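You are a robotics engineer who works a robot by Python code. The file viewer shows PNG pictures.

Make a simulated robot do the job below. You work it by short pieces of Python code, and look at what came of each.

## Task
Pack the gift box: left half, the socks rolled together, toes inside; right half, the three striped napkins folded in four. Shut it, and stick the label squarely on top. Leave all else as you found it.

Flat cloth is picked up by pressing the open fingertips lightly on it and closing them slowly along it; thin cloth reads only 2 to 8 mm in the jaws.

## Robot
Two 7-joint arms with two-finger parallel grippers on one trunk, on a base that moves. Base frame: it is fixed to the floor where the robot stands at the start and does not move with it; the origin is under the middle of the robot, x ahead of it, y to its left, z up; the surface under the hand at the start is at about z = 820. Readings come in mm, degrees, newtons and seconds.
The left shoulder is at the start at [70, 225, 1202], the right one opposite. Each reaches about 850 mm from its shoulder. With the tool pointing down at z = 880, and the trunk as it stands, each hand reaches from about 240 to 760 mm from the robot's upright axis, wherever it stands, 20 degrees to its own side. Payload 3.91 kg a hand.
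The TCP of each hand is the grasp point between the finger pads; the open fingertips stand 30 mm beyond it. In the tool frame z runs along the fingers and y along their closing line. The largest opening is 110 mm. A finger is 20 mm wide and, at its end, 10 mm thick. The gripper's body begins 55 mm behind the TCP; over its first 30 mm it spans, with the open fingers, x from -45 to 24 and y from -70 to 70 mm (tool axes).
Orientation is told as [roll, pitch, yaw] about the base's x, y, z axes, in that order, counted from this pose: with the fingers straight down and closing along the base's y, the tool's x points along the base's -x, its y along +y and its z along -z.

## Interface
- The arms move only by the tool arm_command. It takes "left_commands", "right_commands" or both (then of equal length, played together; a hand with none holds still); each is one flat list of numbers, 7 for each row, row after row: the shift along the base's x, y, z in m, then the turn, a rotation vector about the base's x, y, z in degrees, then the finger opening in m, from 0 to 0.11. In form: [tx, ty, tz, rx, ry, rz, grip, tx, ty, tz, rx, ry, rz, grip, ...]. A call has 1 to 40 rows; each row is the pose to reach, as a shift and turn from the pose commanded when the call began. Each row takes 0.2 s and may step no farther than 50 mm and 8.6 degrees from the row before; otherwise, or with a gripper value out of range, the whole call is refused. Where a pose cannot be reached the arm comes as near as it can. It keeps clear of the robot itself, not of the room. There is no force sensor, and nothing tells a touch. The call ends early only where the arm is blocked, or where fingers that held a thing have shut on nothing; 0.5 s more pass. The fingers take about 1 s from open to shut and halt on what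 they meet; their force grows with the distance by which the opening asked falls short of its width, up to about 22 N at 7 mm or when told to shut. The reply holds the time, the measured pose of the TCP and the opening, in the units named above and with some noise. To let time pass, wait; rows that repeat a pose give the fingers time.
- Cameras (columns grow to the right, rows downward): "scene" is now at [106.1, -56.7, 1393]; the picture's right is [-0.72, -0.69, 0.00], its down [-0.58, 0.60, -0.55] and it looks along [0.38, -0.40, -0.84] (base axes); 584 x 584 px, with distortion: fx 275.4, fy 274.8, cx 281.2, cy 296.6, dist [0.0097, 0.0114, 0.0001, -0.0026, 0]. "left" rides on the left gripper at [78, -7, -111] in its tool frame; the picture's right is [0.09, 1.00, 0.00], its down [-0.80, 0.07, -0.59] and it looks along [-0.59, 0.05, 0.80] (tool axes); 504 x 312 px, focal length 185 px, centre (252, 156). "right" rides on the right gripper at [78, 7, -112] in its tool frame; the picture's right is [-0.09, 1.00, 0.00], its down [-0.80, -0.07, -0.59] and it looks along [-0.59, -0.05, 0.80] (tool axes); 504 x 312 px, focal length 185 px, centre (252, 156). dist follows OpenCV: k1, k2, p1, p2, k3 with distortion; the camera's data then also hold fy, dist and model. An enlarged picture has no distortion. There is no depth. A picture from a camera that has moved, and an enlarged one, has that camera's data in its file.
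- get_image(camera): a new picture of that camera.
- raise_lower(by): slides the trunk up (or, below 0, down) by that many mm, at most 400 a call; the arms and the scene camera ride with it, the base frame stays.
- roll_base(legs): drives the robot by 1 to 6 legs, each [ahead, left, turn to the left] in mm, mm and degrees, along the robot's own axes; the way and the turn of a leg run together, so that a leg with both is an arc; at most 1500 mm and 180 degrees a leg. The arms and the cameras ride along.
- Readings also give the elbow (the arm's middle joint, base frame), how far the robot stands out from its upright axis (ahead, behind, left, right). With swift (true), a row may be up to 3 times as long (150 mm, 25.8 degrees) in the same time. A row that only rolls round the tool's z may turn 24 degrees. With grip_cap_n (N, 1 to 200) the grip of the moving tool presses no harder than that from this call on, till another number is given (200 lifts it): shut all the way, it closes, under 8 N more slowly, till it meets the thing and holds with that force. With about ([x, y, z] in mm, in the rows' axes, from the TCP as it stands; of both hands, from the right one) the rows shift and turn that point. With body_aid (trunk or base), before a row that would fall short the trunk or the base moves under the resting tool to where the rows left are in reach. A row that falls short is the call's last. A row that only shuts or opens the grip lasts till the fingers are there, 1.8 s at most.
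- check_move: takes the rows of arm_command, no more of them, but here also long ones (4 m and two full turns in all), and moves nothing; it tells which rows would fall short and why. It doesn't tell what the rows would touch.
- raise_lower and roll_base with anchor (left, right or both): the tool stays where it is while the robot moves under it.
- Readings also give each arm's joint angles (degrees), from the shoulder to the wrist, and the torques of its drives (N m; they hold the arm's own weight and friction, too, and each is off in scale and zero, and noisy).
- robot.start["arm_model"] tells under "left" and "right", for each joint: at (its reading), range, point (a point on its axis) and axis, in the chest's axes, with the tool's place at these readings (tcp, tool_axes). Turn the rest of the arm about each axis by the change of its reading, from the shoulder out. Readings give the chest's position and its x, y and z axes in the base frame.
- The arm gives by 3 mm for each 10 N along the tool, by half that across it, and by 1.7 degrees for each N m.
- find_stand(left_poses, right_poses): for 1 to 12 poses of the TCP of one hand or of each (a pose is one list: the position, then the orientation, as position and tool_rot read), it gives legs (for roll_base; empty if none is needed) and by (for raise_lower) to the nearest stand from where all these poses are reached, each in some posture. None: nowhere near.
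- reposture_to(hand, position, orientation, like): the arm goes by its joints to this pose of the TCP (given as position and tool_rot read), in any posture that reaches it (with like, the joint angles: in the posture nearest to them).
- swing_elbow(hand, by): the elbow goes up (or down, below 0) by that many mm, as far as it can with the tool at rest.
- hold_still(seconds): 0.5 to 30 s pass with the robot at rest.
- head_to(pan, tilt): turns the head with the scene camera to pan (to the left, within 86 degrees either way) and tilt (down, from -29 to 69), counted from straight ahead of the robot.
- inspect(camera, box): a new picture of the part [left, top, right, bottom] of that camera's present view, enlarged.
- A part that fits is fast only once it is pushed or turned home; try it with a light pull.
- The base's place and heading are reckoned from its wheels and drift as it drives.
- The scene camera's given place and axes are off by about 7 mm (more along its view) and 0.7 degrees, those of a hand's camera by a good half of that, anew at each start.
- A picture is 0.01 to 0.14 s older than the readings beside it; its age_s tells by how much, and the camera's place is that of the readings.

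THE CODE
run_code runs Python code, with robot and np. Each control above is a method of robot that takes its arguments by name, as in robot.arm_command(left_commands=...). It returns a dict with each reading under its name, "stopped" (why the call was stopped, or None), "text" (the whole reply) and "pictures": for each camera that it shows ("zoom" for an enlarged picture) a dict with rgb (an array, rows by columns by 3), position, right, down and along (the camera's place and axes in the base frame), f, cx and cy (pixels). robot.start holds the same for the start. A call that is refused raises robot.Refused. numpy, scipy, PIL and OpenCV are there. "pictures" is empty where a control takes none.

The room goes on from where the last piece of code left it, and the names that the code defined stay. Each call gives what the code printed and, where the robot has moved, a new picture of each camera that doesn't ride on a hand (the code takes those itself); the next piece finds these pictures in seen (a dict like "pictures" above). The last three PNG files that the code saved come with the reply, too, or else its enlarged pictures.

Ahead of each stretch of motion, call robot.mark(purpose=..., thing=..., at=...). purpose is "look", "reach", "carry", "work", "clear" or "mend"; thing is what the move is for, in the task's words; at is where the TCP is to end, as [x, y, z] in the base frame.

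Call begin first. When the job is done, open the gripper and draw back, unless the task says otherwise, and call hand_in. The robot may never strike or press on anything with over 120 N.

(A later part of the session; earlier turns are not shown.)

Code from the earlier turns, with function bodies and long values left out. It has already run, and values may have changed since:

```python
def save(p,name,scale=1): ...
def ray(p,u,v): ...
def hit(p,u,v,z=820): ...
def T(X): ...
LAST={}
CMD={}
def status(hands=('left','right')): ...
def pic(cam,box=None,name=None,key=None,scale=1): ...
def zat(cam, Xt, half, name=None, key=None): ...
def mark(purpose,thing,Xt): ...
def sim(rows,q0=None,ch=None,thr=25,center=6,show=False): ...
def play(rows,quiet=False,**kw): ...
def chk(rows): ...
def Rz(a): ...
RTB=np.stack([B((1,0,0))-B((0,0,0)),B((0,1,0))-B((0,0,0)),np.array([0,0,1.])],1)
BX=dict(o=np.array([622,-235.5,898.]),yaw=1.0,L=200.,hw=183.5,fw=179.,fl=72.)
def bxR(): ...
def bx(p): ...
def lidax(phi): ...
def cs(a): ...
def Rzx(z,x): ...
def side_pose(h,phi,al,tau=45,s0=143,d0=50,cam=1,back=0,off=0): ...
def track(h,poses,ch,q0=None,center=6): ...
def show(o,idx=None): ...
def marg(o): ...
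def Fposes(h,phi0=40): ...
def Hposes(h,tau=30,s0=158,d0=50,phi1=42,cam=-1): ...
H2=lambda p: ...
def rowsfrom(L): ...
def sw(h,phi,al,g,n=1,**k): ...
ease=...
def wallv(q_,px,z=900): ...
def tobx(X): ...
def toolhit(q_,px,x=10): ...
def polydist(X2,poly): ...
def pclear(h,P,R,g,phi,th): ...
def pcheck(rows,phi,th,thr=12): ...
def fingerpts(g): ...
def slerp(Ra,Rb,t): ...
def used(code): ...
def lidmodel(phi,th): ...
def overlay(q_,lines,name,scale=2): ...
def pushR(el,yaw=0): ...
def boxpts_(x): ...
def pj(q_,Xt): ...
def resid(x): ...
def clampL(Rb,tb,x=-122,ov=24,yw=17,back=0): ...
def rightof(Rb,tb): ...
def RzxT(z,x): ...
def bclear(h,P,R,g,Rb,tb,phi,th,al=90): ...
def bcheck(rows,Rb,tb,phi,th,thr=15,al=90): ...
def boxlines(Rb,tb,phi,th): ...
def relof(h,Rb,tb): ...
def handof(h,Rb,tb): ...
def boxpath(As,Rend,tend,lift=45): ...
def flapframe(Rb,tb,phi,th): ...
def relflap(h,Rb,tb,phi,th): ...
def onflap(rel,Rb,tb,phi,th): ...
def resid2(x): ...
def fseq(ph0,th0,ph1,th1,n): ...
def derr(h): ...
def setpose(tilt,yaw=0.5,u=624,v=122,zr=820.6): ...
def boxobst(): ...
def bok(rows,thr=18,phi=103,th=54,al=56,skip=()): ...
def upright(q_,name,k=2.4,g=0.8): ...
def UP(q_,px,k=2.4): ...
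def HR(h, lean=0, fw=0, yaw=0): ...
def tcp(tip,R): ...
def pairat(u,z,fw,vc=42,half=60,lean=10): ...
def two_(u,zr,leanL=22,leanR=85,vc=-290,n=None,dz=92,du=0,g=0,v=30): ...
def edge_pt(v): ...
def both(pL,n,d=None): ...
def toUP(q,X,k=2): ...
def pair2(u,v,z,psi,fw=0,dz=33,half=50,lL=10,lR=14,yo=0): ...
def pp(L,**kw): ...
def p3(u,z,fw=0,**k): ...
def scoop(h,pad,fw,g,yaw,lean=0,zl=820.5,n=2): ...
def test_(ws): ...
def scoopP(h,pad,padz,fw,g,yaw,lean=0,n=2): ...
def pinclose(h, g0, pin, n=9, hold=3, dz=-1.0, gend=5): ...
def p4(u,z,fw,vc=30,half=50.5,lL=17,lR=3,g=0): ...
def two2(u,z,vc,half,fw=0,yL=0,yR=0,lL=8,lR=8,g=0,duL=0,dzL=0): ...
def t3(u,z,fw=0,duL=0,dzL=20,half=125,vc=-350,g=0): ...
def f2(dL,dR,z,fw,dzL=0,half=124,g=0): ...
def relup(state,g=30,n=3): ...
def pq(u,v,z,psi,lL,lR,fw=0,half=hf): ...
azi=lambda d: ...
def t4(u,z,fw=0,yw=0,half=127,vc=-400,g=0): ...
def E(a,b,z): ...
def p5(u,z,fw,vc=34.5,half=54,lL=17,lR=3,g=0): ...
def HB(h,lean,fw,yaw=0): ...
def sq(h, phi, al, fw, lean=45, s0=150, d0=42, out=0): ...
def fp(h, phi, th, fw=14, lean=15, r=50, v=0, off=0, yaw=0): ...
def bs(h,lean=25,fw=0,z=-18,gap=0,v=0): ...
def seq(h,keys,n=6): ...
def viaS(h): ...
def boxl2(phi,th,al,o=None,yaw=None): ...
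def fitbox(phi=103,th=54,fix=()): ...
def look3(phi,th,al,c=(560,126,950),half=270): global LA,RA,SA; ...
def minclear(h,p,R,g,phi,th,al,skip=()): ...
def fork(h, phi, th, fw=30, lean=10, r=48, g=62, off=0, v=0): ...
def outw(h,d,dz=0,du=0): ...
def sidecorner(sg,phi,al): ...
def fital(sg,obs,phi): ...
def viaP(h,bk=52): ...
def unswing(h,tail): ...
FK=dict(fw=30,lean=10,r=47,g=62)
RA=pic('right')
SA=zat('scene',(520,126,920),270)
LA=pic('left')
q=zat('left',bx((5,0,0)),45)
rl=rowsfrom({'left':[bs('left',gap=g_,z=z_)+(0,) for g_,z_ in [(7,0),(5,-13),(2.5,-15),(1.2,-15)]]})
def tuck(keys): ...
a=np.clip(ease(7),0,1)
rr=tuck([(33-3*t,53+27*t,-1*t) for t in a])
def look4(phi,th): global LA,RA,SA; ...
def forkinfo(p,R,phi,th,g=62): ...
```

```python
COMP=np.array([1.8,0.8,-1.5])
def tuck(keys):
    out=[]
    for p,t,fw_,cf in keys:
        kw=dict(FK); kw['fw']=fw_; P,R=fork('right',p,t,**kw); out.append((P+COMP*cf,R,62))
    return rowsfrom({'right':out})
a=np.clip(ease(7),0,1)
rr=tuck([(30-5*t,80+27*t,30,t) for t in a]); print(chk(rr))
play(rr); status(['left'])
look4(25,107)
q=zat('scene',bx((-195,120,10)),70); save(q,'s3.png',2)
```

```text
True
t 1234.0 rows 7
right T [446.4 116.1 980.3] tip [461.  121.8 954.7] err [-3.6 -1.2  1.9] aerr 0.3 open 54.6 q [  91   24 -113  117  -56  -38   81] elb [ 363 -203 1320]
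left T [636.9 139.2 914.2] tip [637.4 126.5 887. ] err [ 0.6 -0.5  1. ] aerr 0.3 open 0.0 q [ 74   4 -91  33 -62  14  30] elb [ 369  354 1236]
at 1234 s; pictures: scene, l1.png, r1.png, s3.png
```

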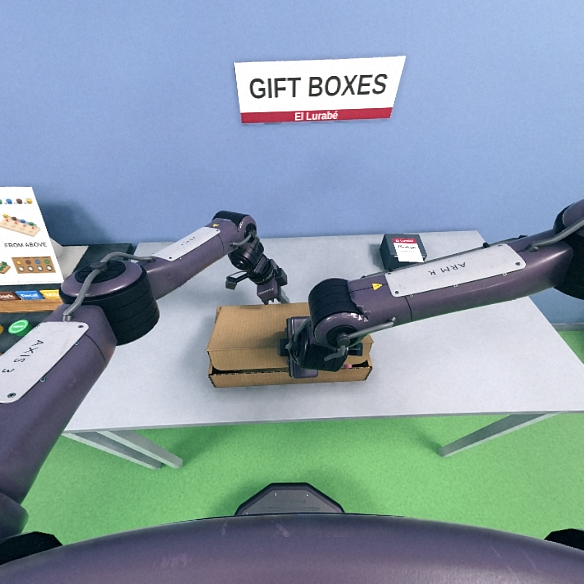

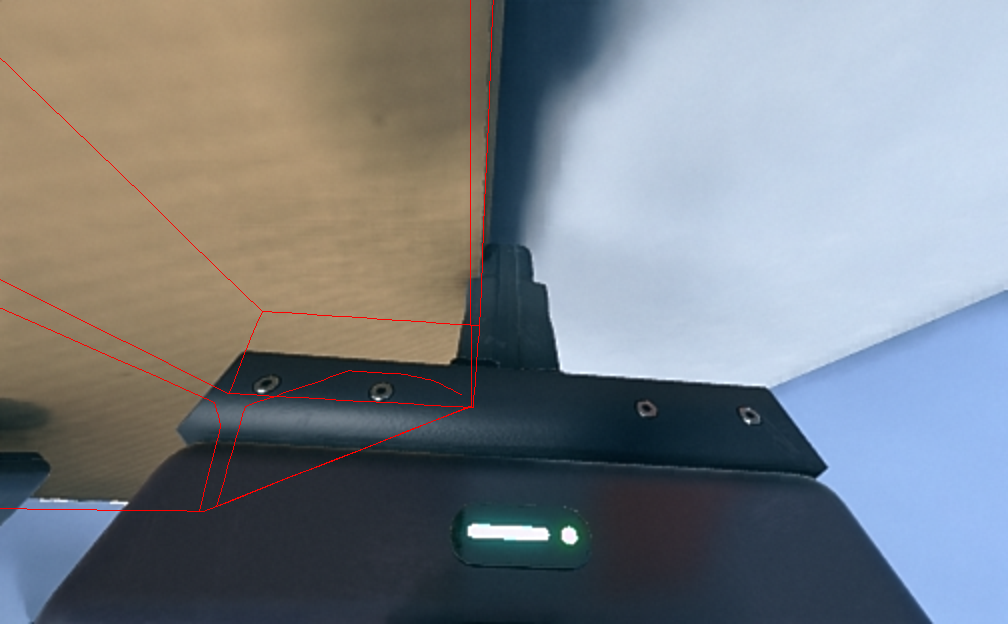

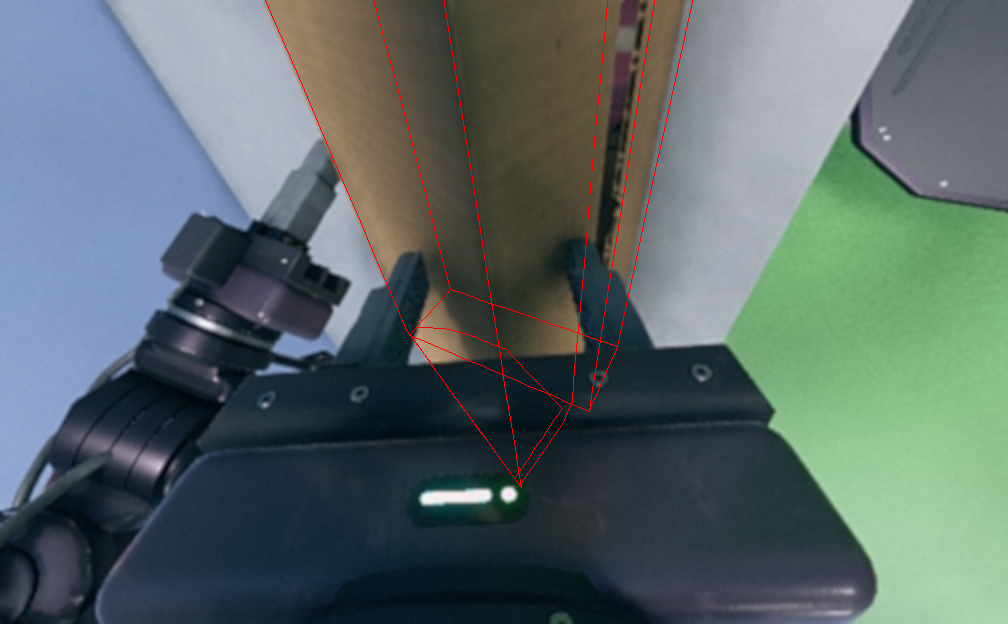

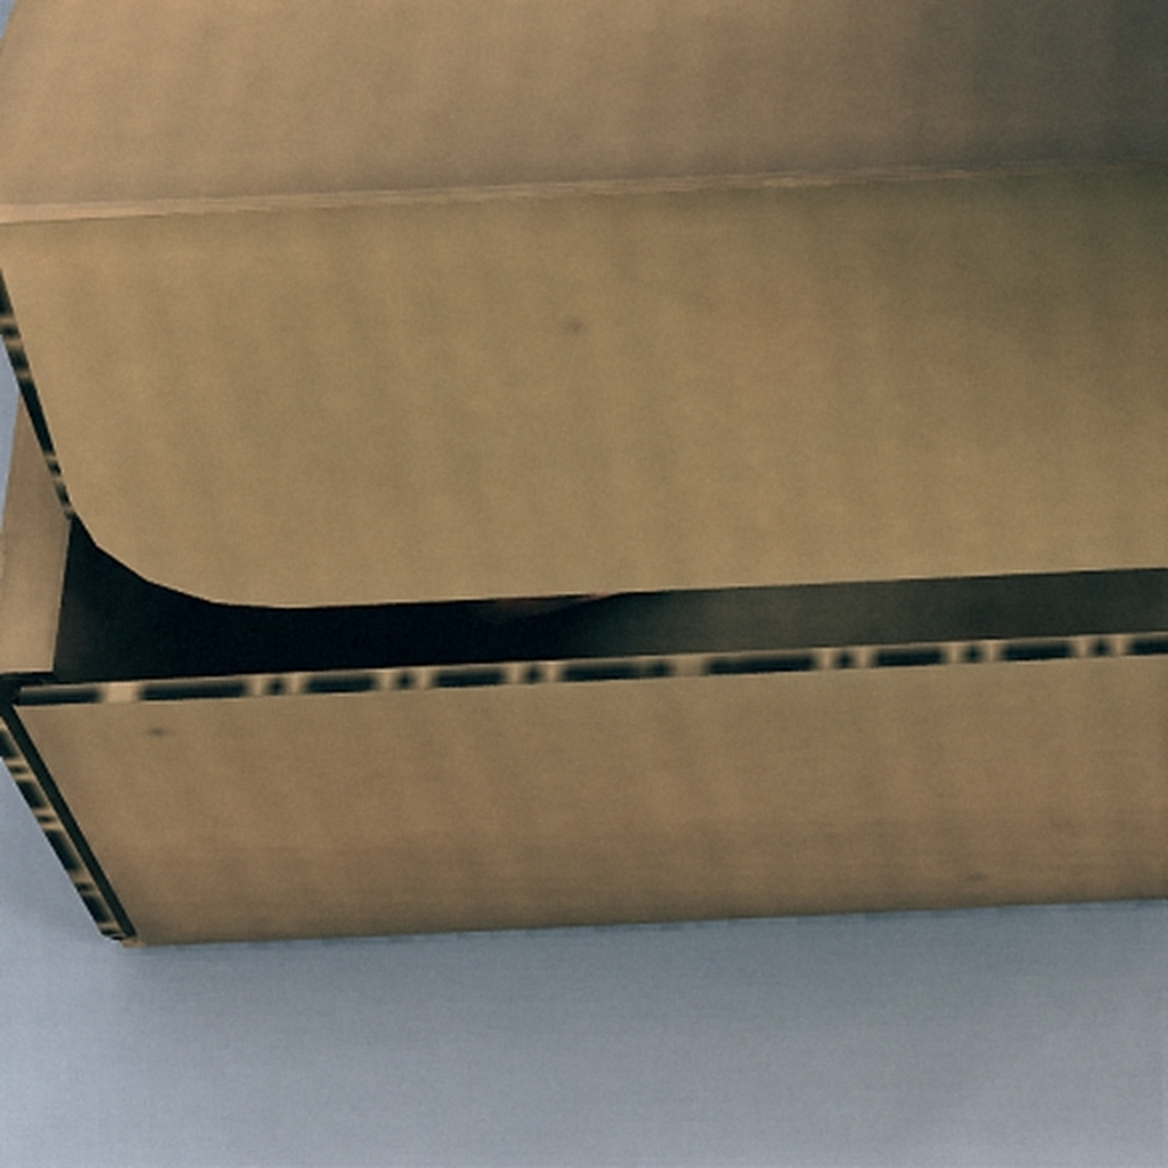

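```python
def ray2(q_,px):
    o_,d_=ray(q_,*H2(px)); return bxR().T@(T(o_)-BX['o']),bxR().T@RTB.T@d_
def xz(obs):
    A=[];b=[]
    for q_,px in obs:
        o_,d_=ray2(q_,px); n_=np.array([-d_[2],d_[0]]); n_/=np.linalg.norm(n_); A.append(n_); b.append(n_@o_[[0,2]])
    return np.linalg.lstsq(np.array(A),np.array(b),rcond=None)[0].round(1),np.degrees(np.arccos(abs(A[0]@A[1]))).round()
RZ=pic('right',[270,0,350,100]); save(RZ,'r1.png',2); print(RZ['rgb'].shape)
print('tip',xz([(q,(1100,571)),(RA,(609,100))]))
print('rim',xz([(q,(1100,647)),(RA,(629,100))]))
print('foot',xz([(q,(1100,902)),(RA,(657,100))]))
print('crease',xz([(q,(1100,163)),(RA,(458,100))]))
for nm,px,z in [('foot',(1100,902),820.5),('footL',(135,945),820.5),('rim',(1100,647),899.5),('rimL',(100,693),899.5)]: print(nm,tobx(T(hit(q,*H2(px),z))))
print(LAST['right_joint torques'],LAST['right_opening'])
```

```text
(312, 504, 3)
tip (array([-189.2,   -4.6]), np.float64(9.0))
rim (array([-195.2,  -13.2]), np.float64(11.0))
foot (array([-189.4, -108.5]), np.float64(12.0))
crease (array([-189. ,   96.2]), np.float64(8.0))
foot [-200.6   62.9  -80.5]
footL [-200.7  190.3  -80.5]
rim [-200.5   58.2   -1.5]
rimL [-200.9  178.9   -1.5]
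[15.95, 1.54, 6.74, -0.7, -0.05, -1.14, -0.01] 54.6
at 1234 s; pictures: r1.png
```

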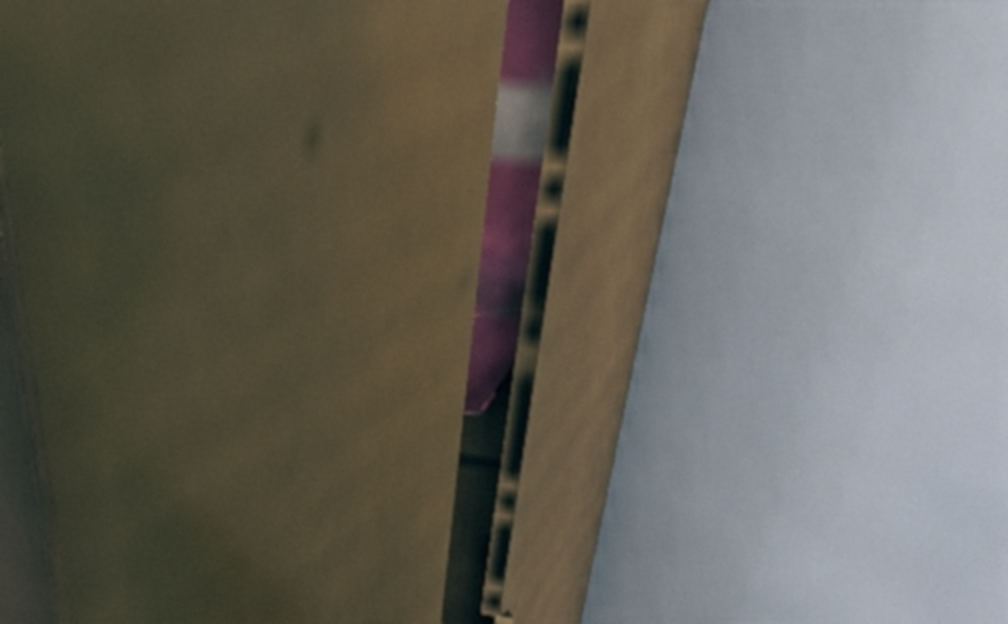

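```python
def xat(q_,px,z):
    o_,d_=ray2(q_,px); return (o_+d_*(z-o_[2])/d_[2]).round(1)
o_,d_=ray2(LA,(80,501)); t=(-183-o_[1])/d_[1]; X=o_+t*d_; ph_=np.degrees(np.arctan2(X[2],-X[0]))-np.degrees(2/np.hypot(X[0],X[2])); print(X.round(1),ph_)
for z in (6,10,14): print(z,xat(q,(1100,571),z),xat(RZ,(478,300),z))
print('rim inner',xat(q,(1100,638),-1.5),xat(RZ,(527,300),-1.5),'outer',xat(RZ,(549,300),-1.5))
for nm,qq,px in [('crease',q,(1100,165))]:
    for z in (78,81,84): print(nm,xat(qq,px,z))
```

```text
[-263.6 -183.    81.2] 16.697271879916805
6 [-194.1   57.7    6. ] [-193.3  -54.9    6. ]
10 [-196.    57.5   10. ] [-194.5  -56.2   10. ]
14 [-197.9   57.2   14. ] [-195.6  -57.4   14. ]
rim inner [-199.3   58.2   -1.5] [-197.4  -52.9   -1.5] outer [-200.1  -53.1   -1.5]
crease [-179.2   53.4   78. ]
crease [-180.8   53.2   81. ]
crease [-182.5   53.    84. ]
at 1234 s; pictures: none, as the robot has not moved
```

```python
rr=tuck([(25,109.5,30,1),(24.3,111,30.5,1),(23,111,32,1),(21.5,111,33.5,1),(20.5,110.5,34.5,1)]); print(chk(rr))
mark('work','gift box lid: tuck the front flap inside the wall',fork('right',17,110,**FK)[0])
play(rr); status(['left'])
look4(20,107)
q=zat('scene',bx((-195,120,10)),70); save(q,'s3.png',2)
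o_,d_=ray2(LA,(80,470))
```

```text
True
t 1235.8 rows 5
right T [443.8 116.  965.5] tip [460.2 121.6 941. ] err [-3.5 -1.2  1.5] aerr 0.5 open 62.6 q [  89   23 -116  117  -52  -46   80] elb [ 364 -199 1308]
left T [637.5 139.2 914.3] tip [638.  126.6 887.1] err [ 1.1 -0.5  1.1] aerr 0.3 open 0.0 q [ 74   4 -91  33 -62  14  30] elb [ 369  354 1237]
at 1236 s; pictures: scene, l1.png, r1.png, s3.png
```

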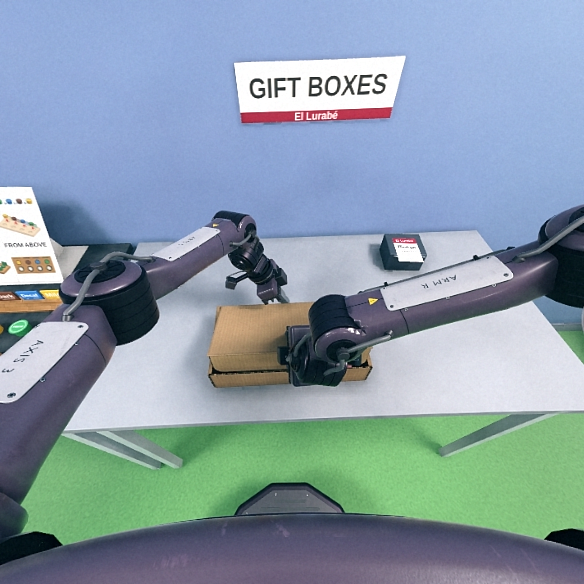

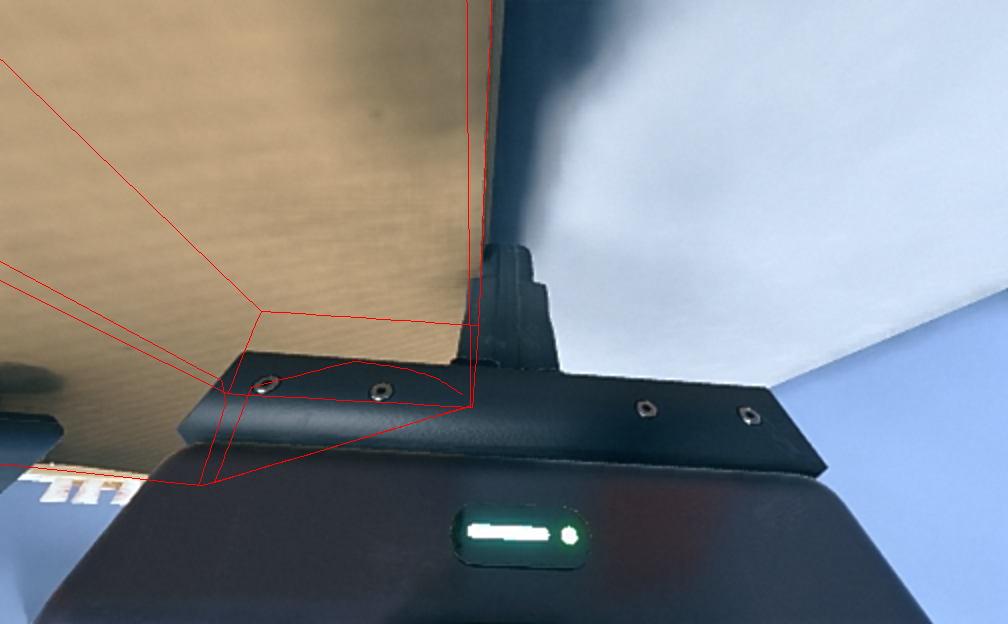

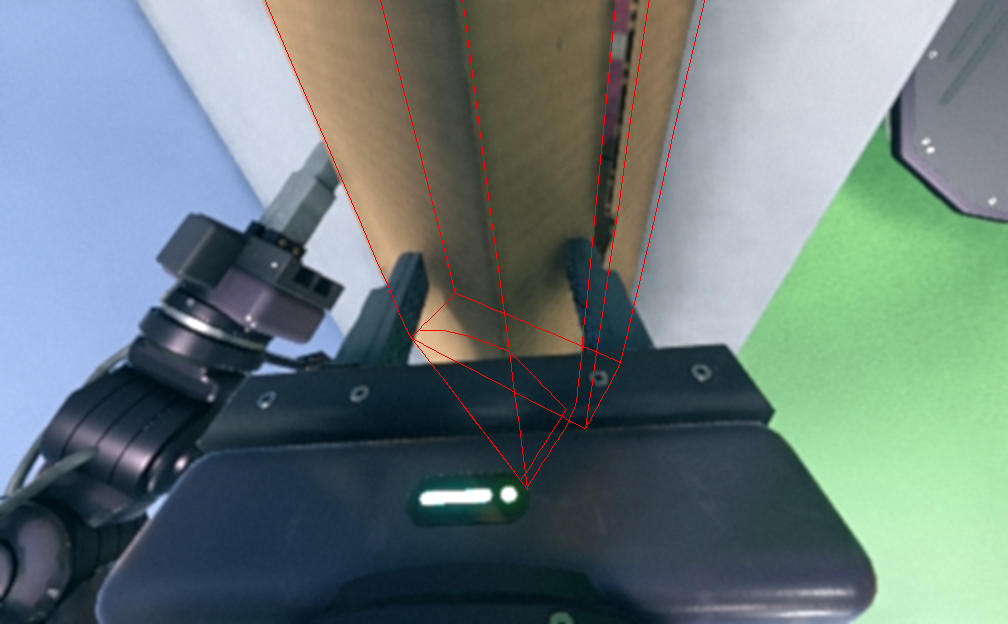

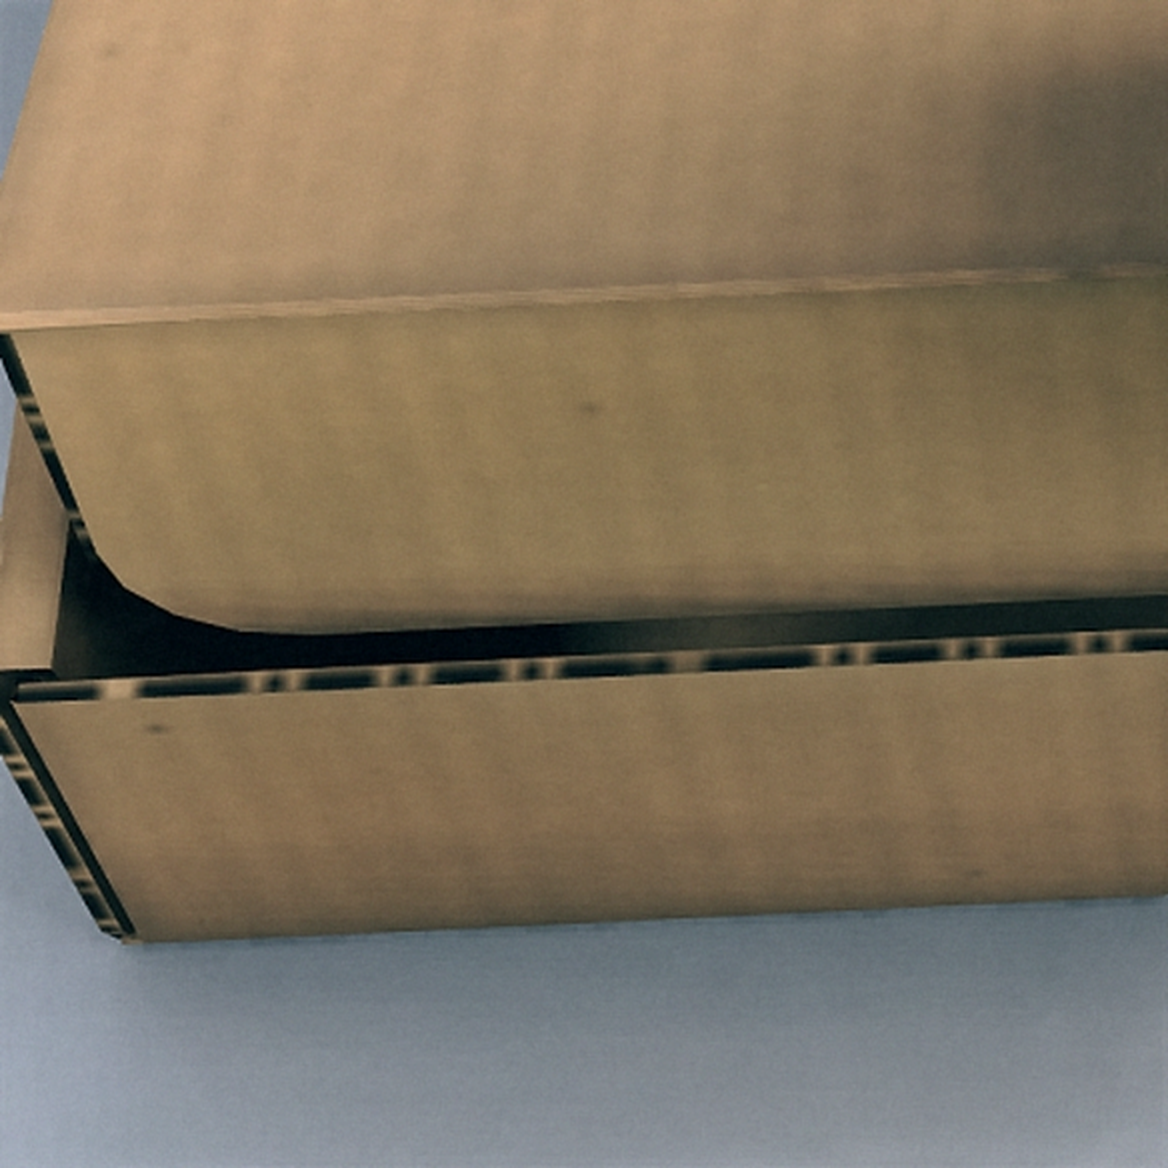

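```python
rr=tuck([(19.3,110,35,1),(17.8,109.5,35.5,1),(16.8,109,36,1),(16.5,109,36,1)]); print(chk(rr))
play(rr)
look4(14.7,105)
def fork2(phi,q_,fw,g,lean=10,h='right',off=0):
    R=HB(h,lean,fw); Rt=bxR().T@RTB.T@R; far=np.sign(Rt[0,1]); s,n=lidax(phi)
    cen=np.array([0,far*g/2,30.])@Rt.T
    F=np.array([(x,far*(g/2+y),z) for x in(-10,10) for y,z in((0,30),(6,30),(10,26))])@Rt.T
    p=(BX['L']-q_)*s-(1.5+off)*n-cen; p=p-n*((F-cen)@n).max()
    return bx(p)+COMP*[1,1,0.8],R,g
print(forkinfo(T(np.array(LAST['right_position'])),CMD['right'][1],14.7,105))
print(forkinfo(fork2(14.7,52,22,80)[0]-COMP,HB('right',10,22),14.7,105,80))
```

```text
True
t 1236.8 rows 4
right T [440.1 115.8 952.4] tip [457.  121.6 928.3] err [-3.8 -1.3  1.4] aerr 0.7 open 62.9 q [  88   22 -118  117  -49  -49   77] elb [ 364 -198 1300]
{'gap': np.float64(5.4), 'q': 50, 'near': [-192.0, -10.3, 7.9], 'low': np.float64(4.3), 'tip': [-191.9, -18.6]}
{'gap': np.float64(0.3), 'q': 53, 'near': [-214.8, -9.8, 8.8], 'low': np.float64(6.5), 'tip': [-191.9, -18.6]}
at 1237 s; pictures: scene, s2.png, l1.png, r1.png
```

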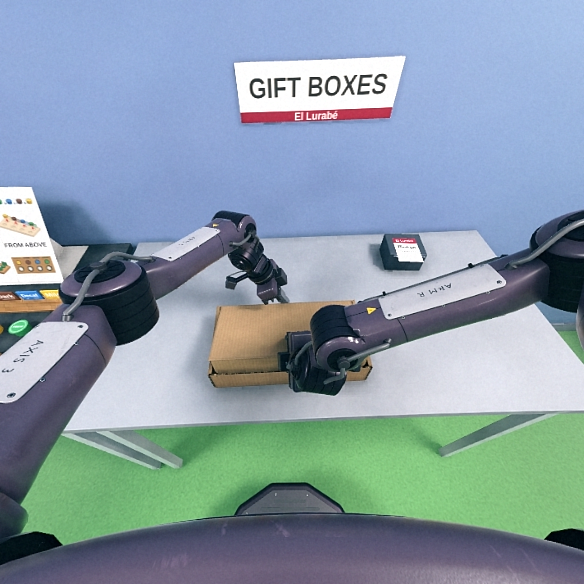

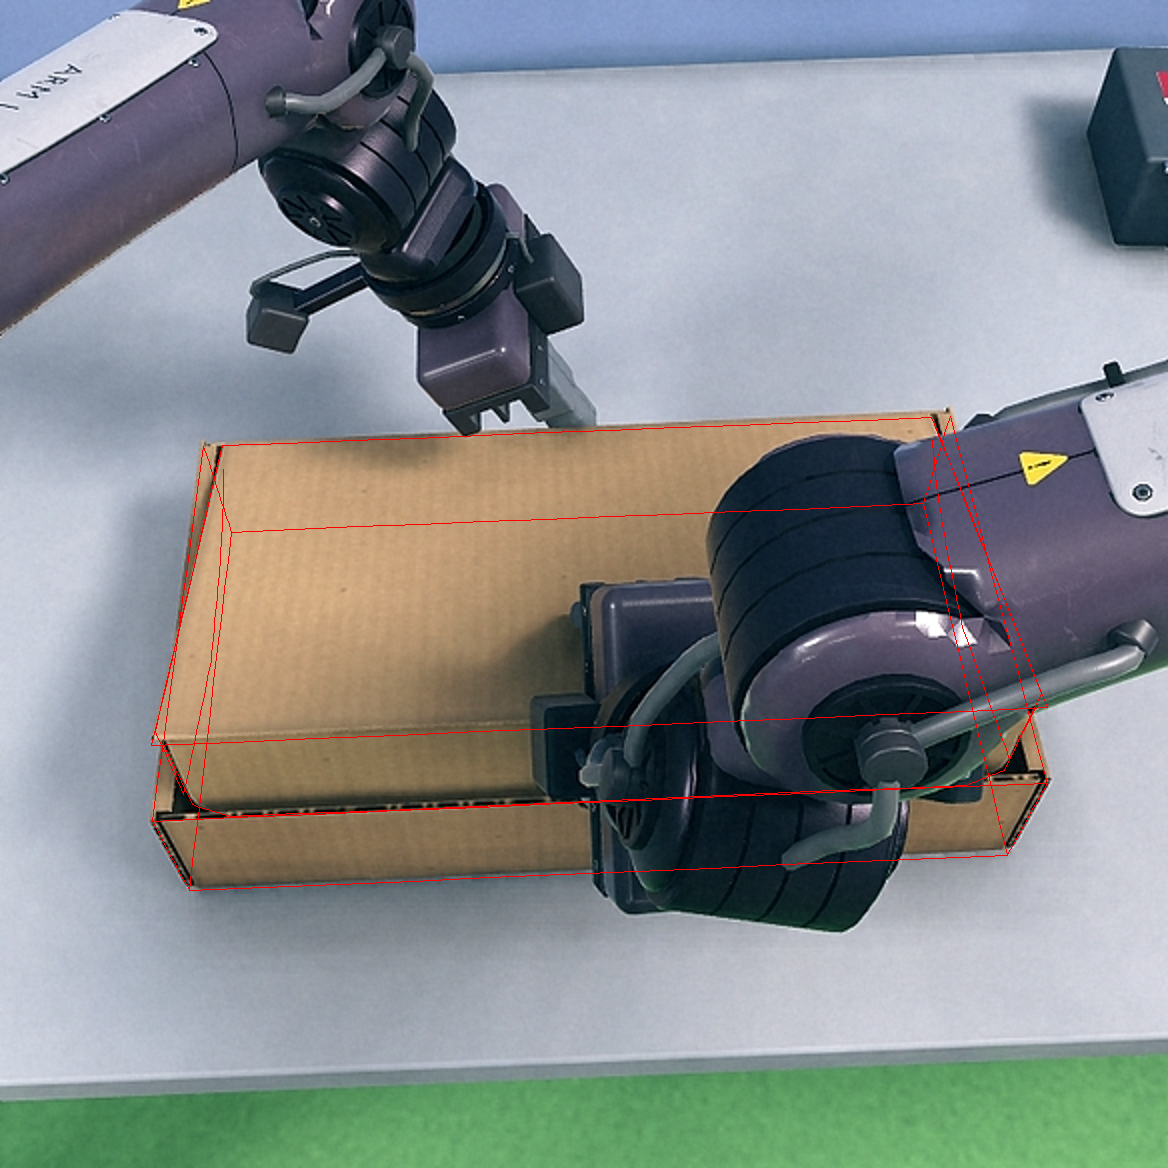

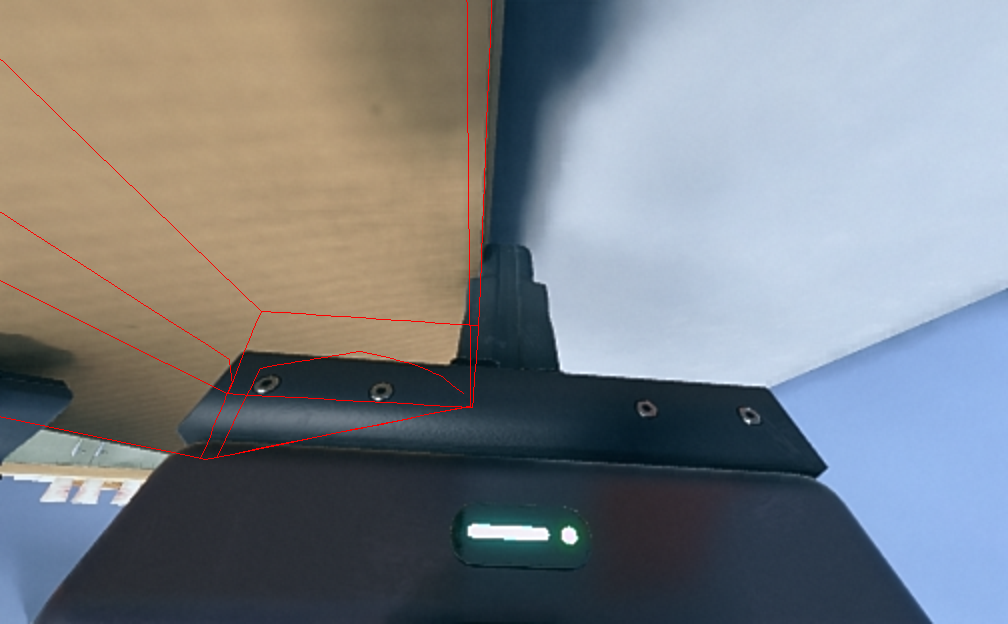

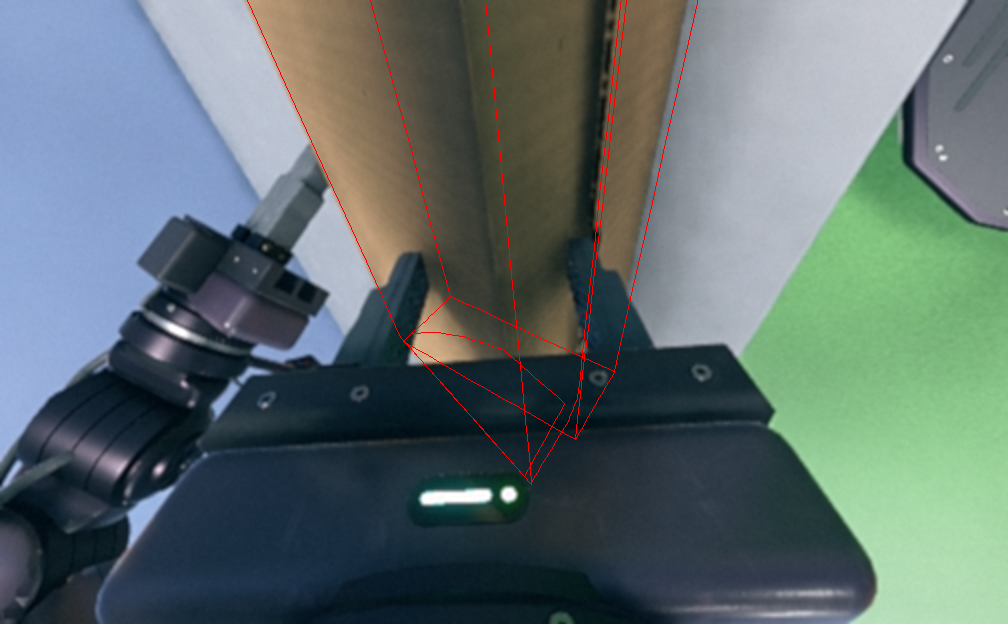

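```python
keys=[(15.6,51,31,68,2),(15.2,52,26,76,1),(14.7,52,22,80,0),(14.2,52,22,80,0),(12.5,51,22,80,0),(10,50,22,80,0),(7.5,49,22,80,0),(5,48,22,80,0),(3,47,22,80,0),(2.5,47,22,80,0)]
rr=rowsfrom({'right':[fork2(p,q_,fw_,g_,off=of) for p,q_,fw_,g_,of in keys]}); print(chk(rr))
mark('work','gift box lid: press it shut',fork2(0,47,22,80)[0])
play(rr); status(['left'])
look4(2.5,93)
q=zat('scene',bx((-195,130,0)),70); save(q,'s3.png',2)
```

```text
True
t 1239.0 rows 10
right T [426.5 115.6 924.3] tip [437.5 121.1 897. ] err [-1.  -1.1  2.4] aerr 0.4 open 80.9 q [  86   22 -116  112  -51  -34   77] elb [ 363 -197 1291]
left T [636.  138.8 914. ] tip [636.4 126.2 886.8] err [-0.4 -0.9  0.8] aerr 0.1 open 0.0 q [ 74   5 -91  33 -63  14  30] elb [ 370  354 1236]
at 1239 s; pictures: scene, l1.png, r1.png, s3.png
```

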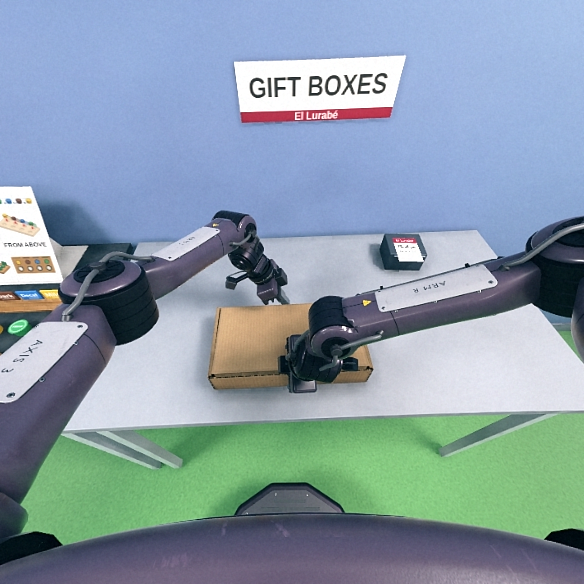

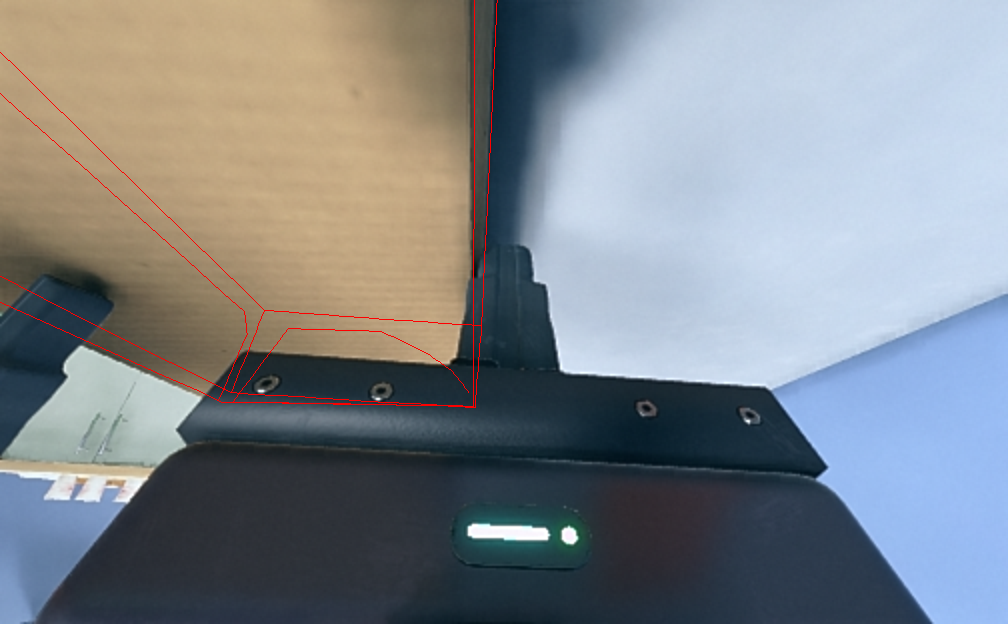

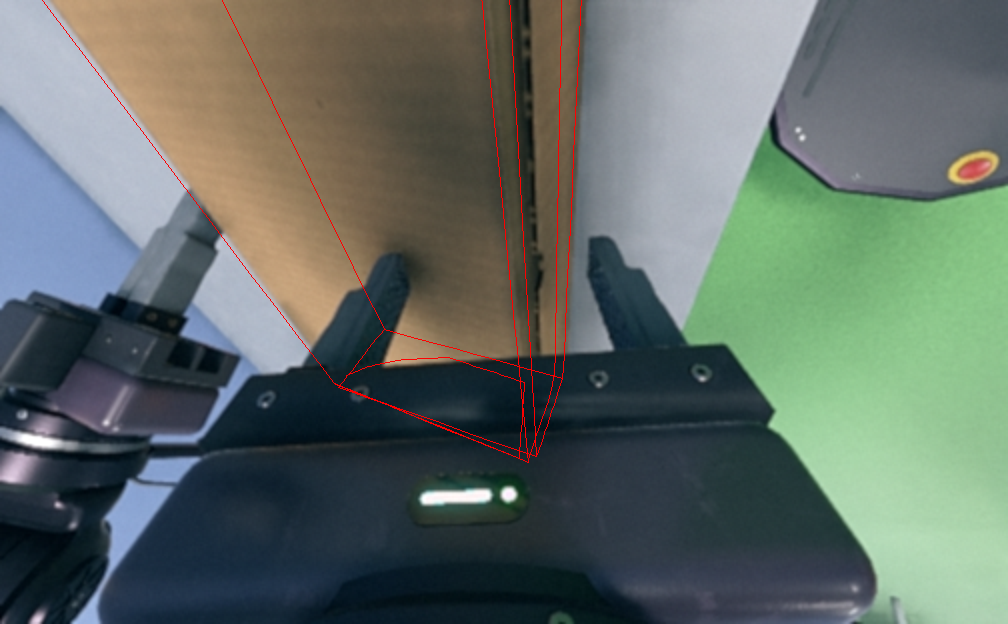

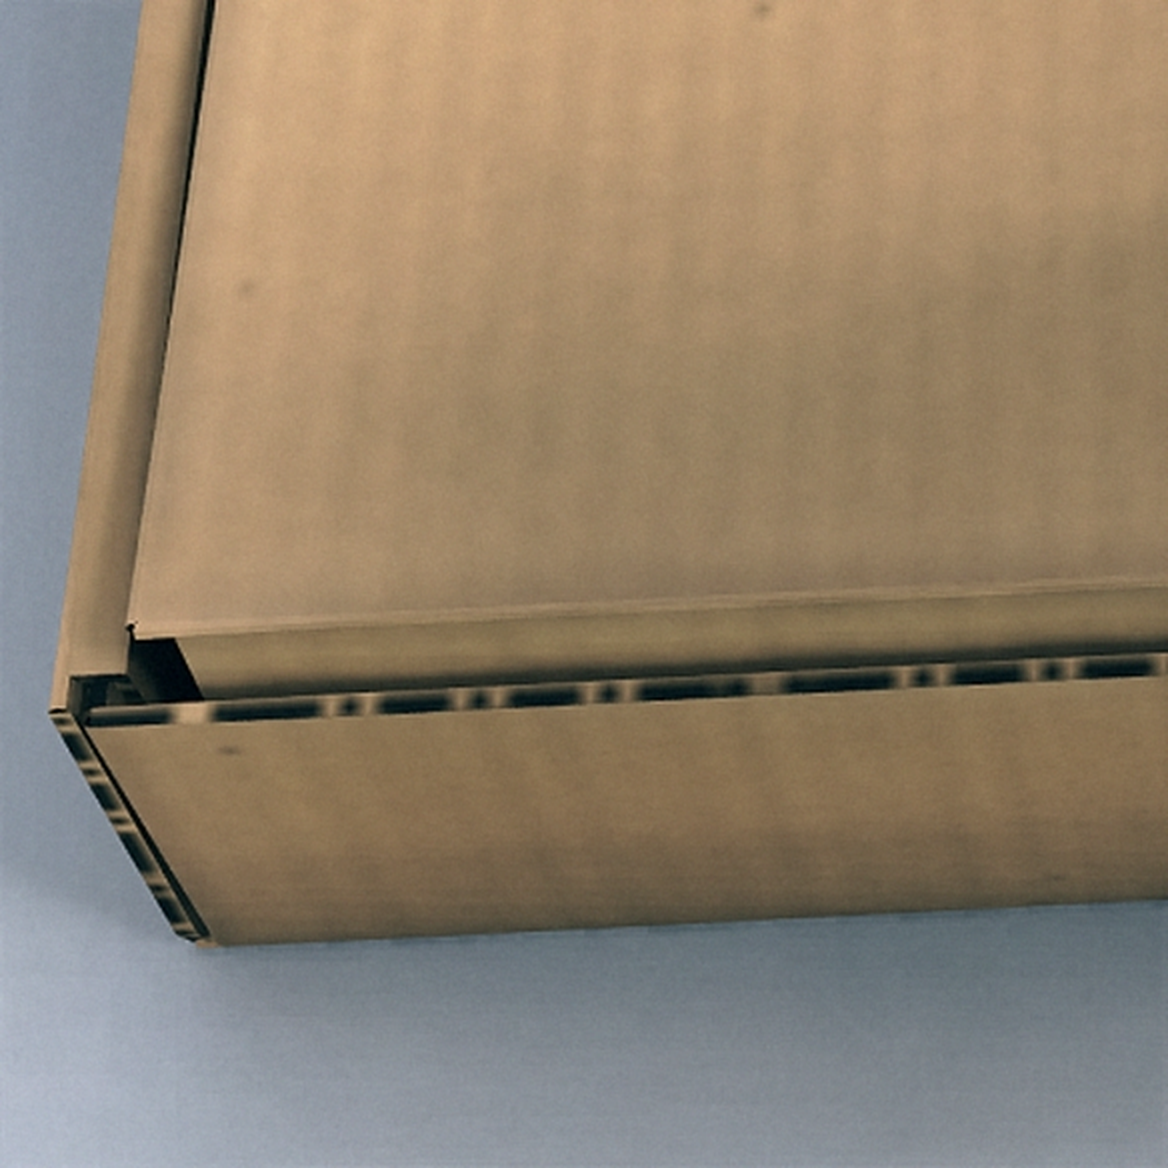

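```python
rr=rowsfrom({'right':[fork2(p,47,22,80) for p in (1.5,0.5,-0.3,-0.8)]})
play(rr)
q=zat('scene',bx((-195,130,0)),70); save(q,'s3.png',2)
RA=pic('right'); save(RA,'r1.png',2)
print(LAST['right_joint torques'])
```

```text
t 1240.2 rows 4
right T [425.7 115.8 915.8] tip [436.8 121.3 888.5] err [-1.5 -0.9  2.6] aerr 0.5 open 80.9 q [  85   22 -117  111  -50  -35   76] elb [ 363 -196 1285]
[12.69, -0.49, 5.87, 1.75, 0.36, 0.17, 0.02]
at 1240 s; pictures: scene, s3.png, r1.png
```

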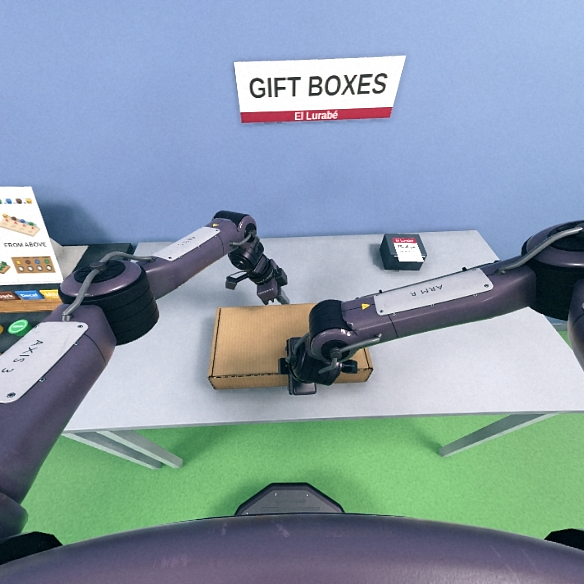

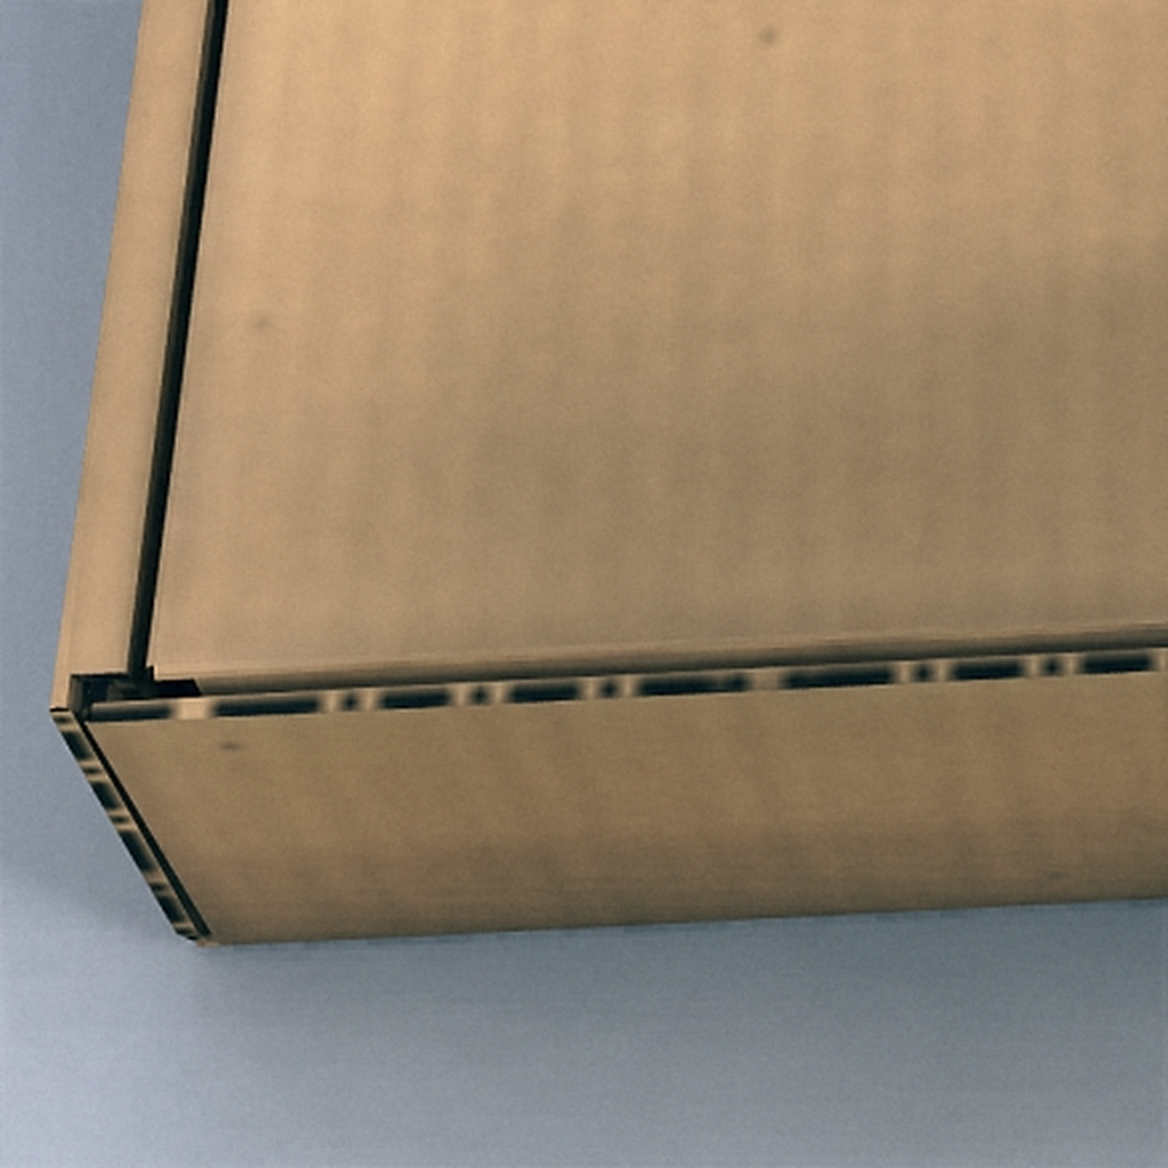

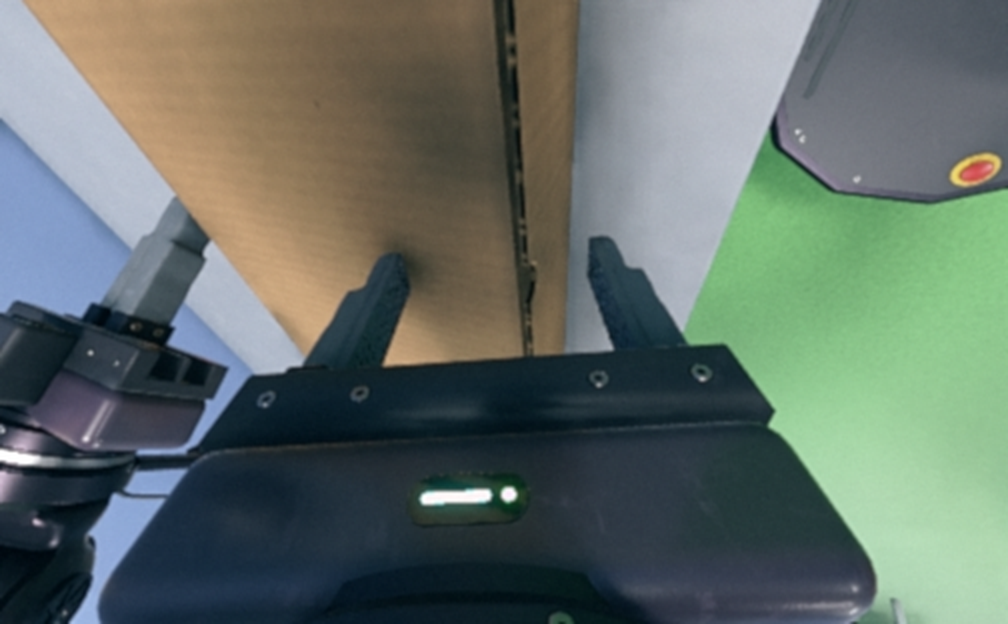

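```python
play(rowsfrom({'right':[fork2(p,47,22,80) for p in (-1.3,-1.7)]}))
q=zat('scene',bx((-195,130,0)),70); save(q,'s3.png',2)
print(LAST['right_joint torques'])
```

```text
t 1240.8 rows 2
right T [425.7 115.8 913.4] tip [436.8 121.3 886.1] err [-1.5 -0.9  2.6] aerr 0.5 open 80.9 q [  84   22 -117  111  -49  -35   76] elb [ 363 -196 1284]
[12.86, -0.26, 5.65, 1.66, 0.4, 0.19, 0.01]
at 1241 s; pictures: scene, s3.png
```

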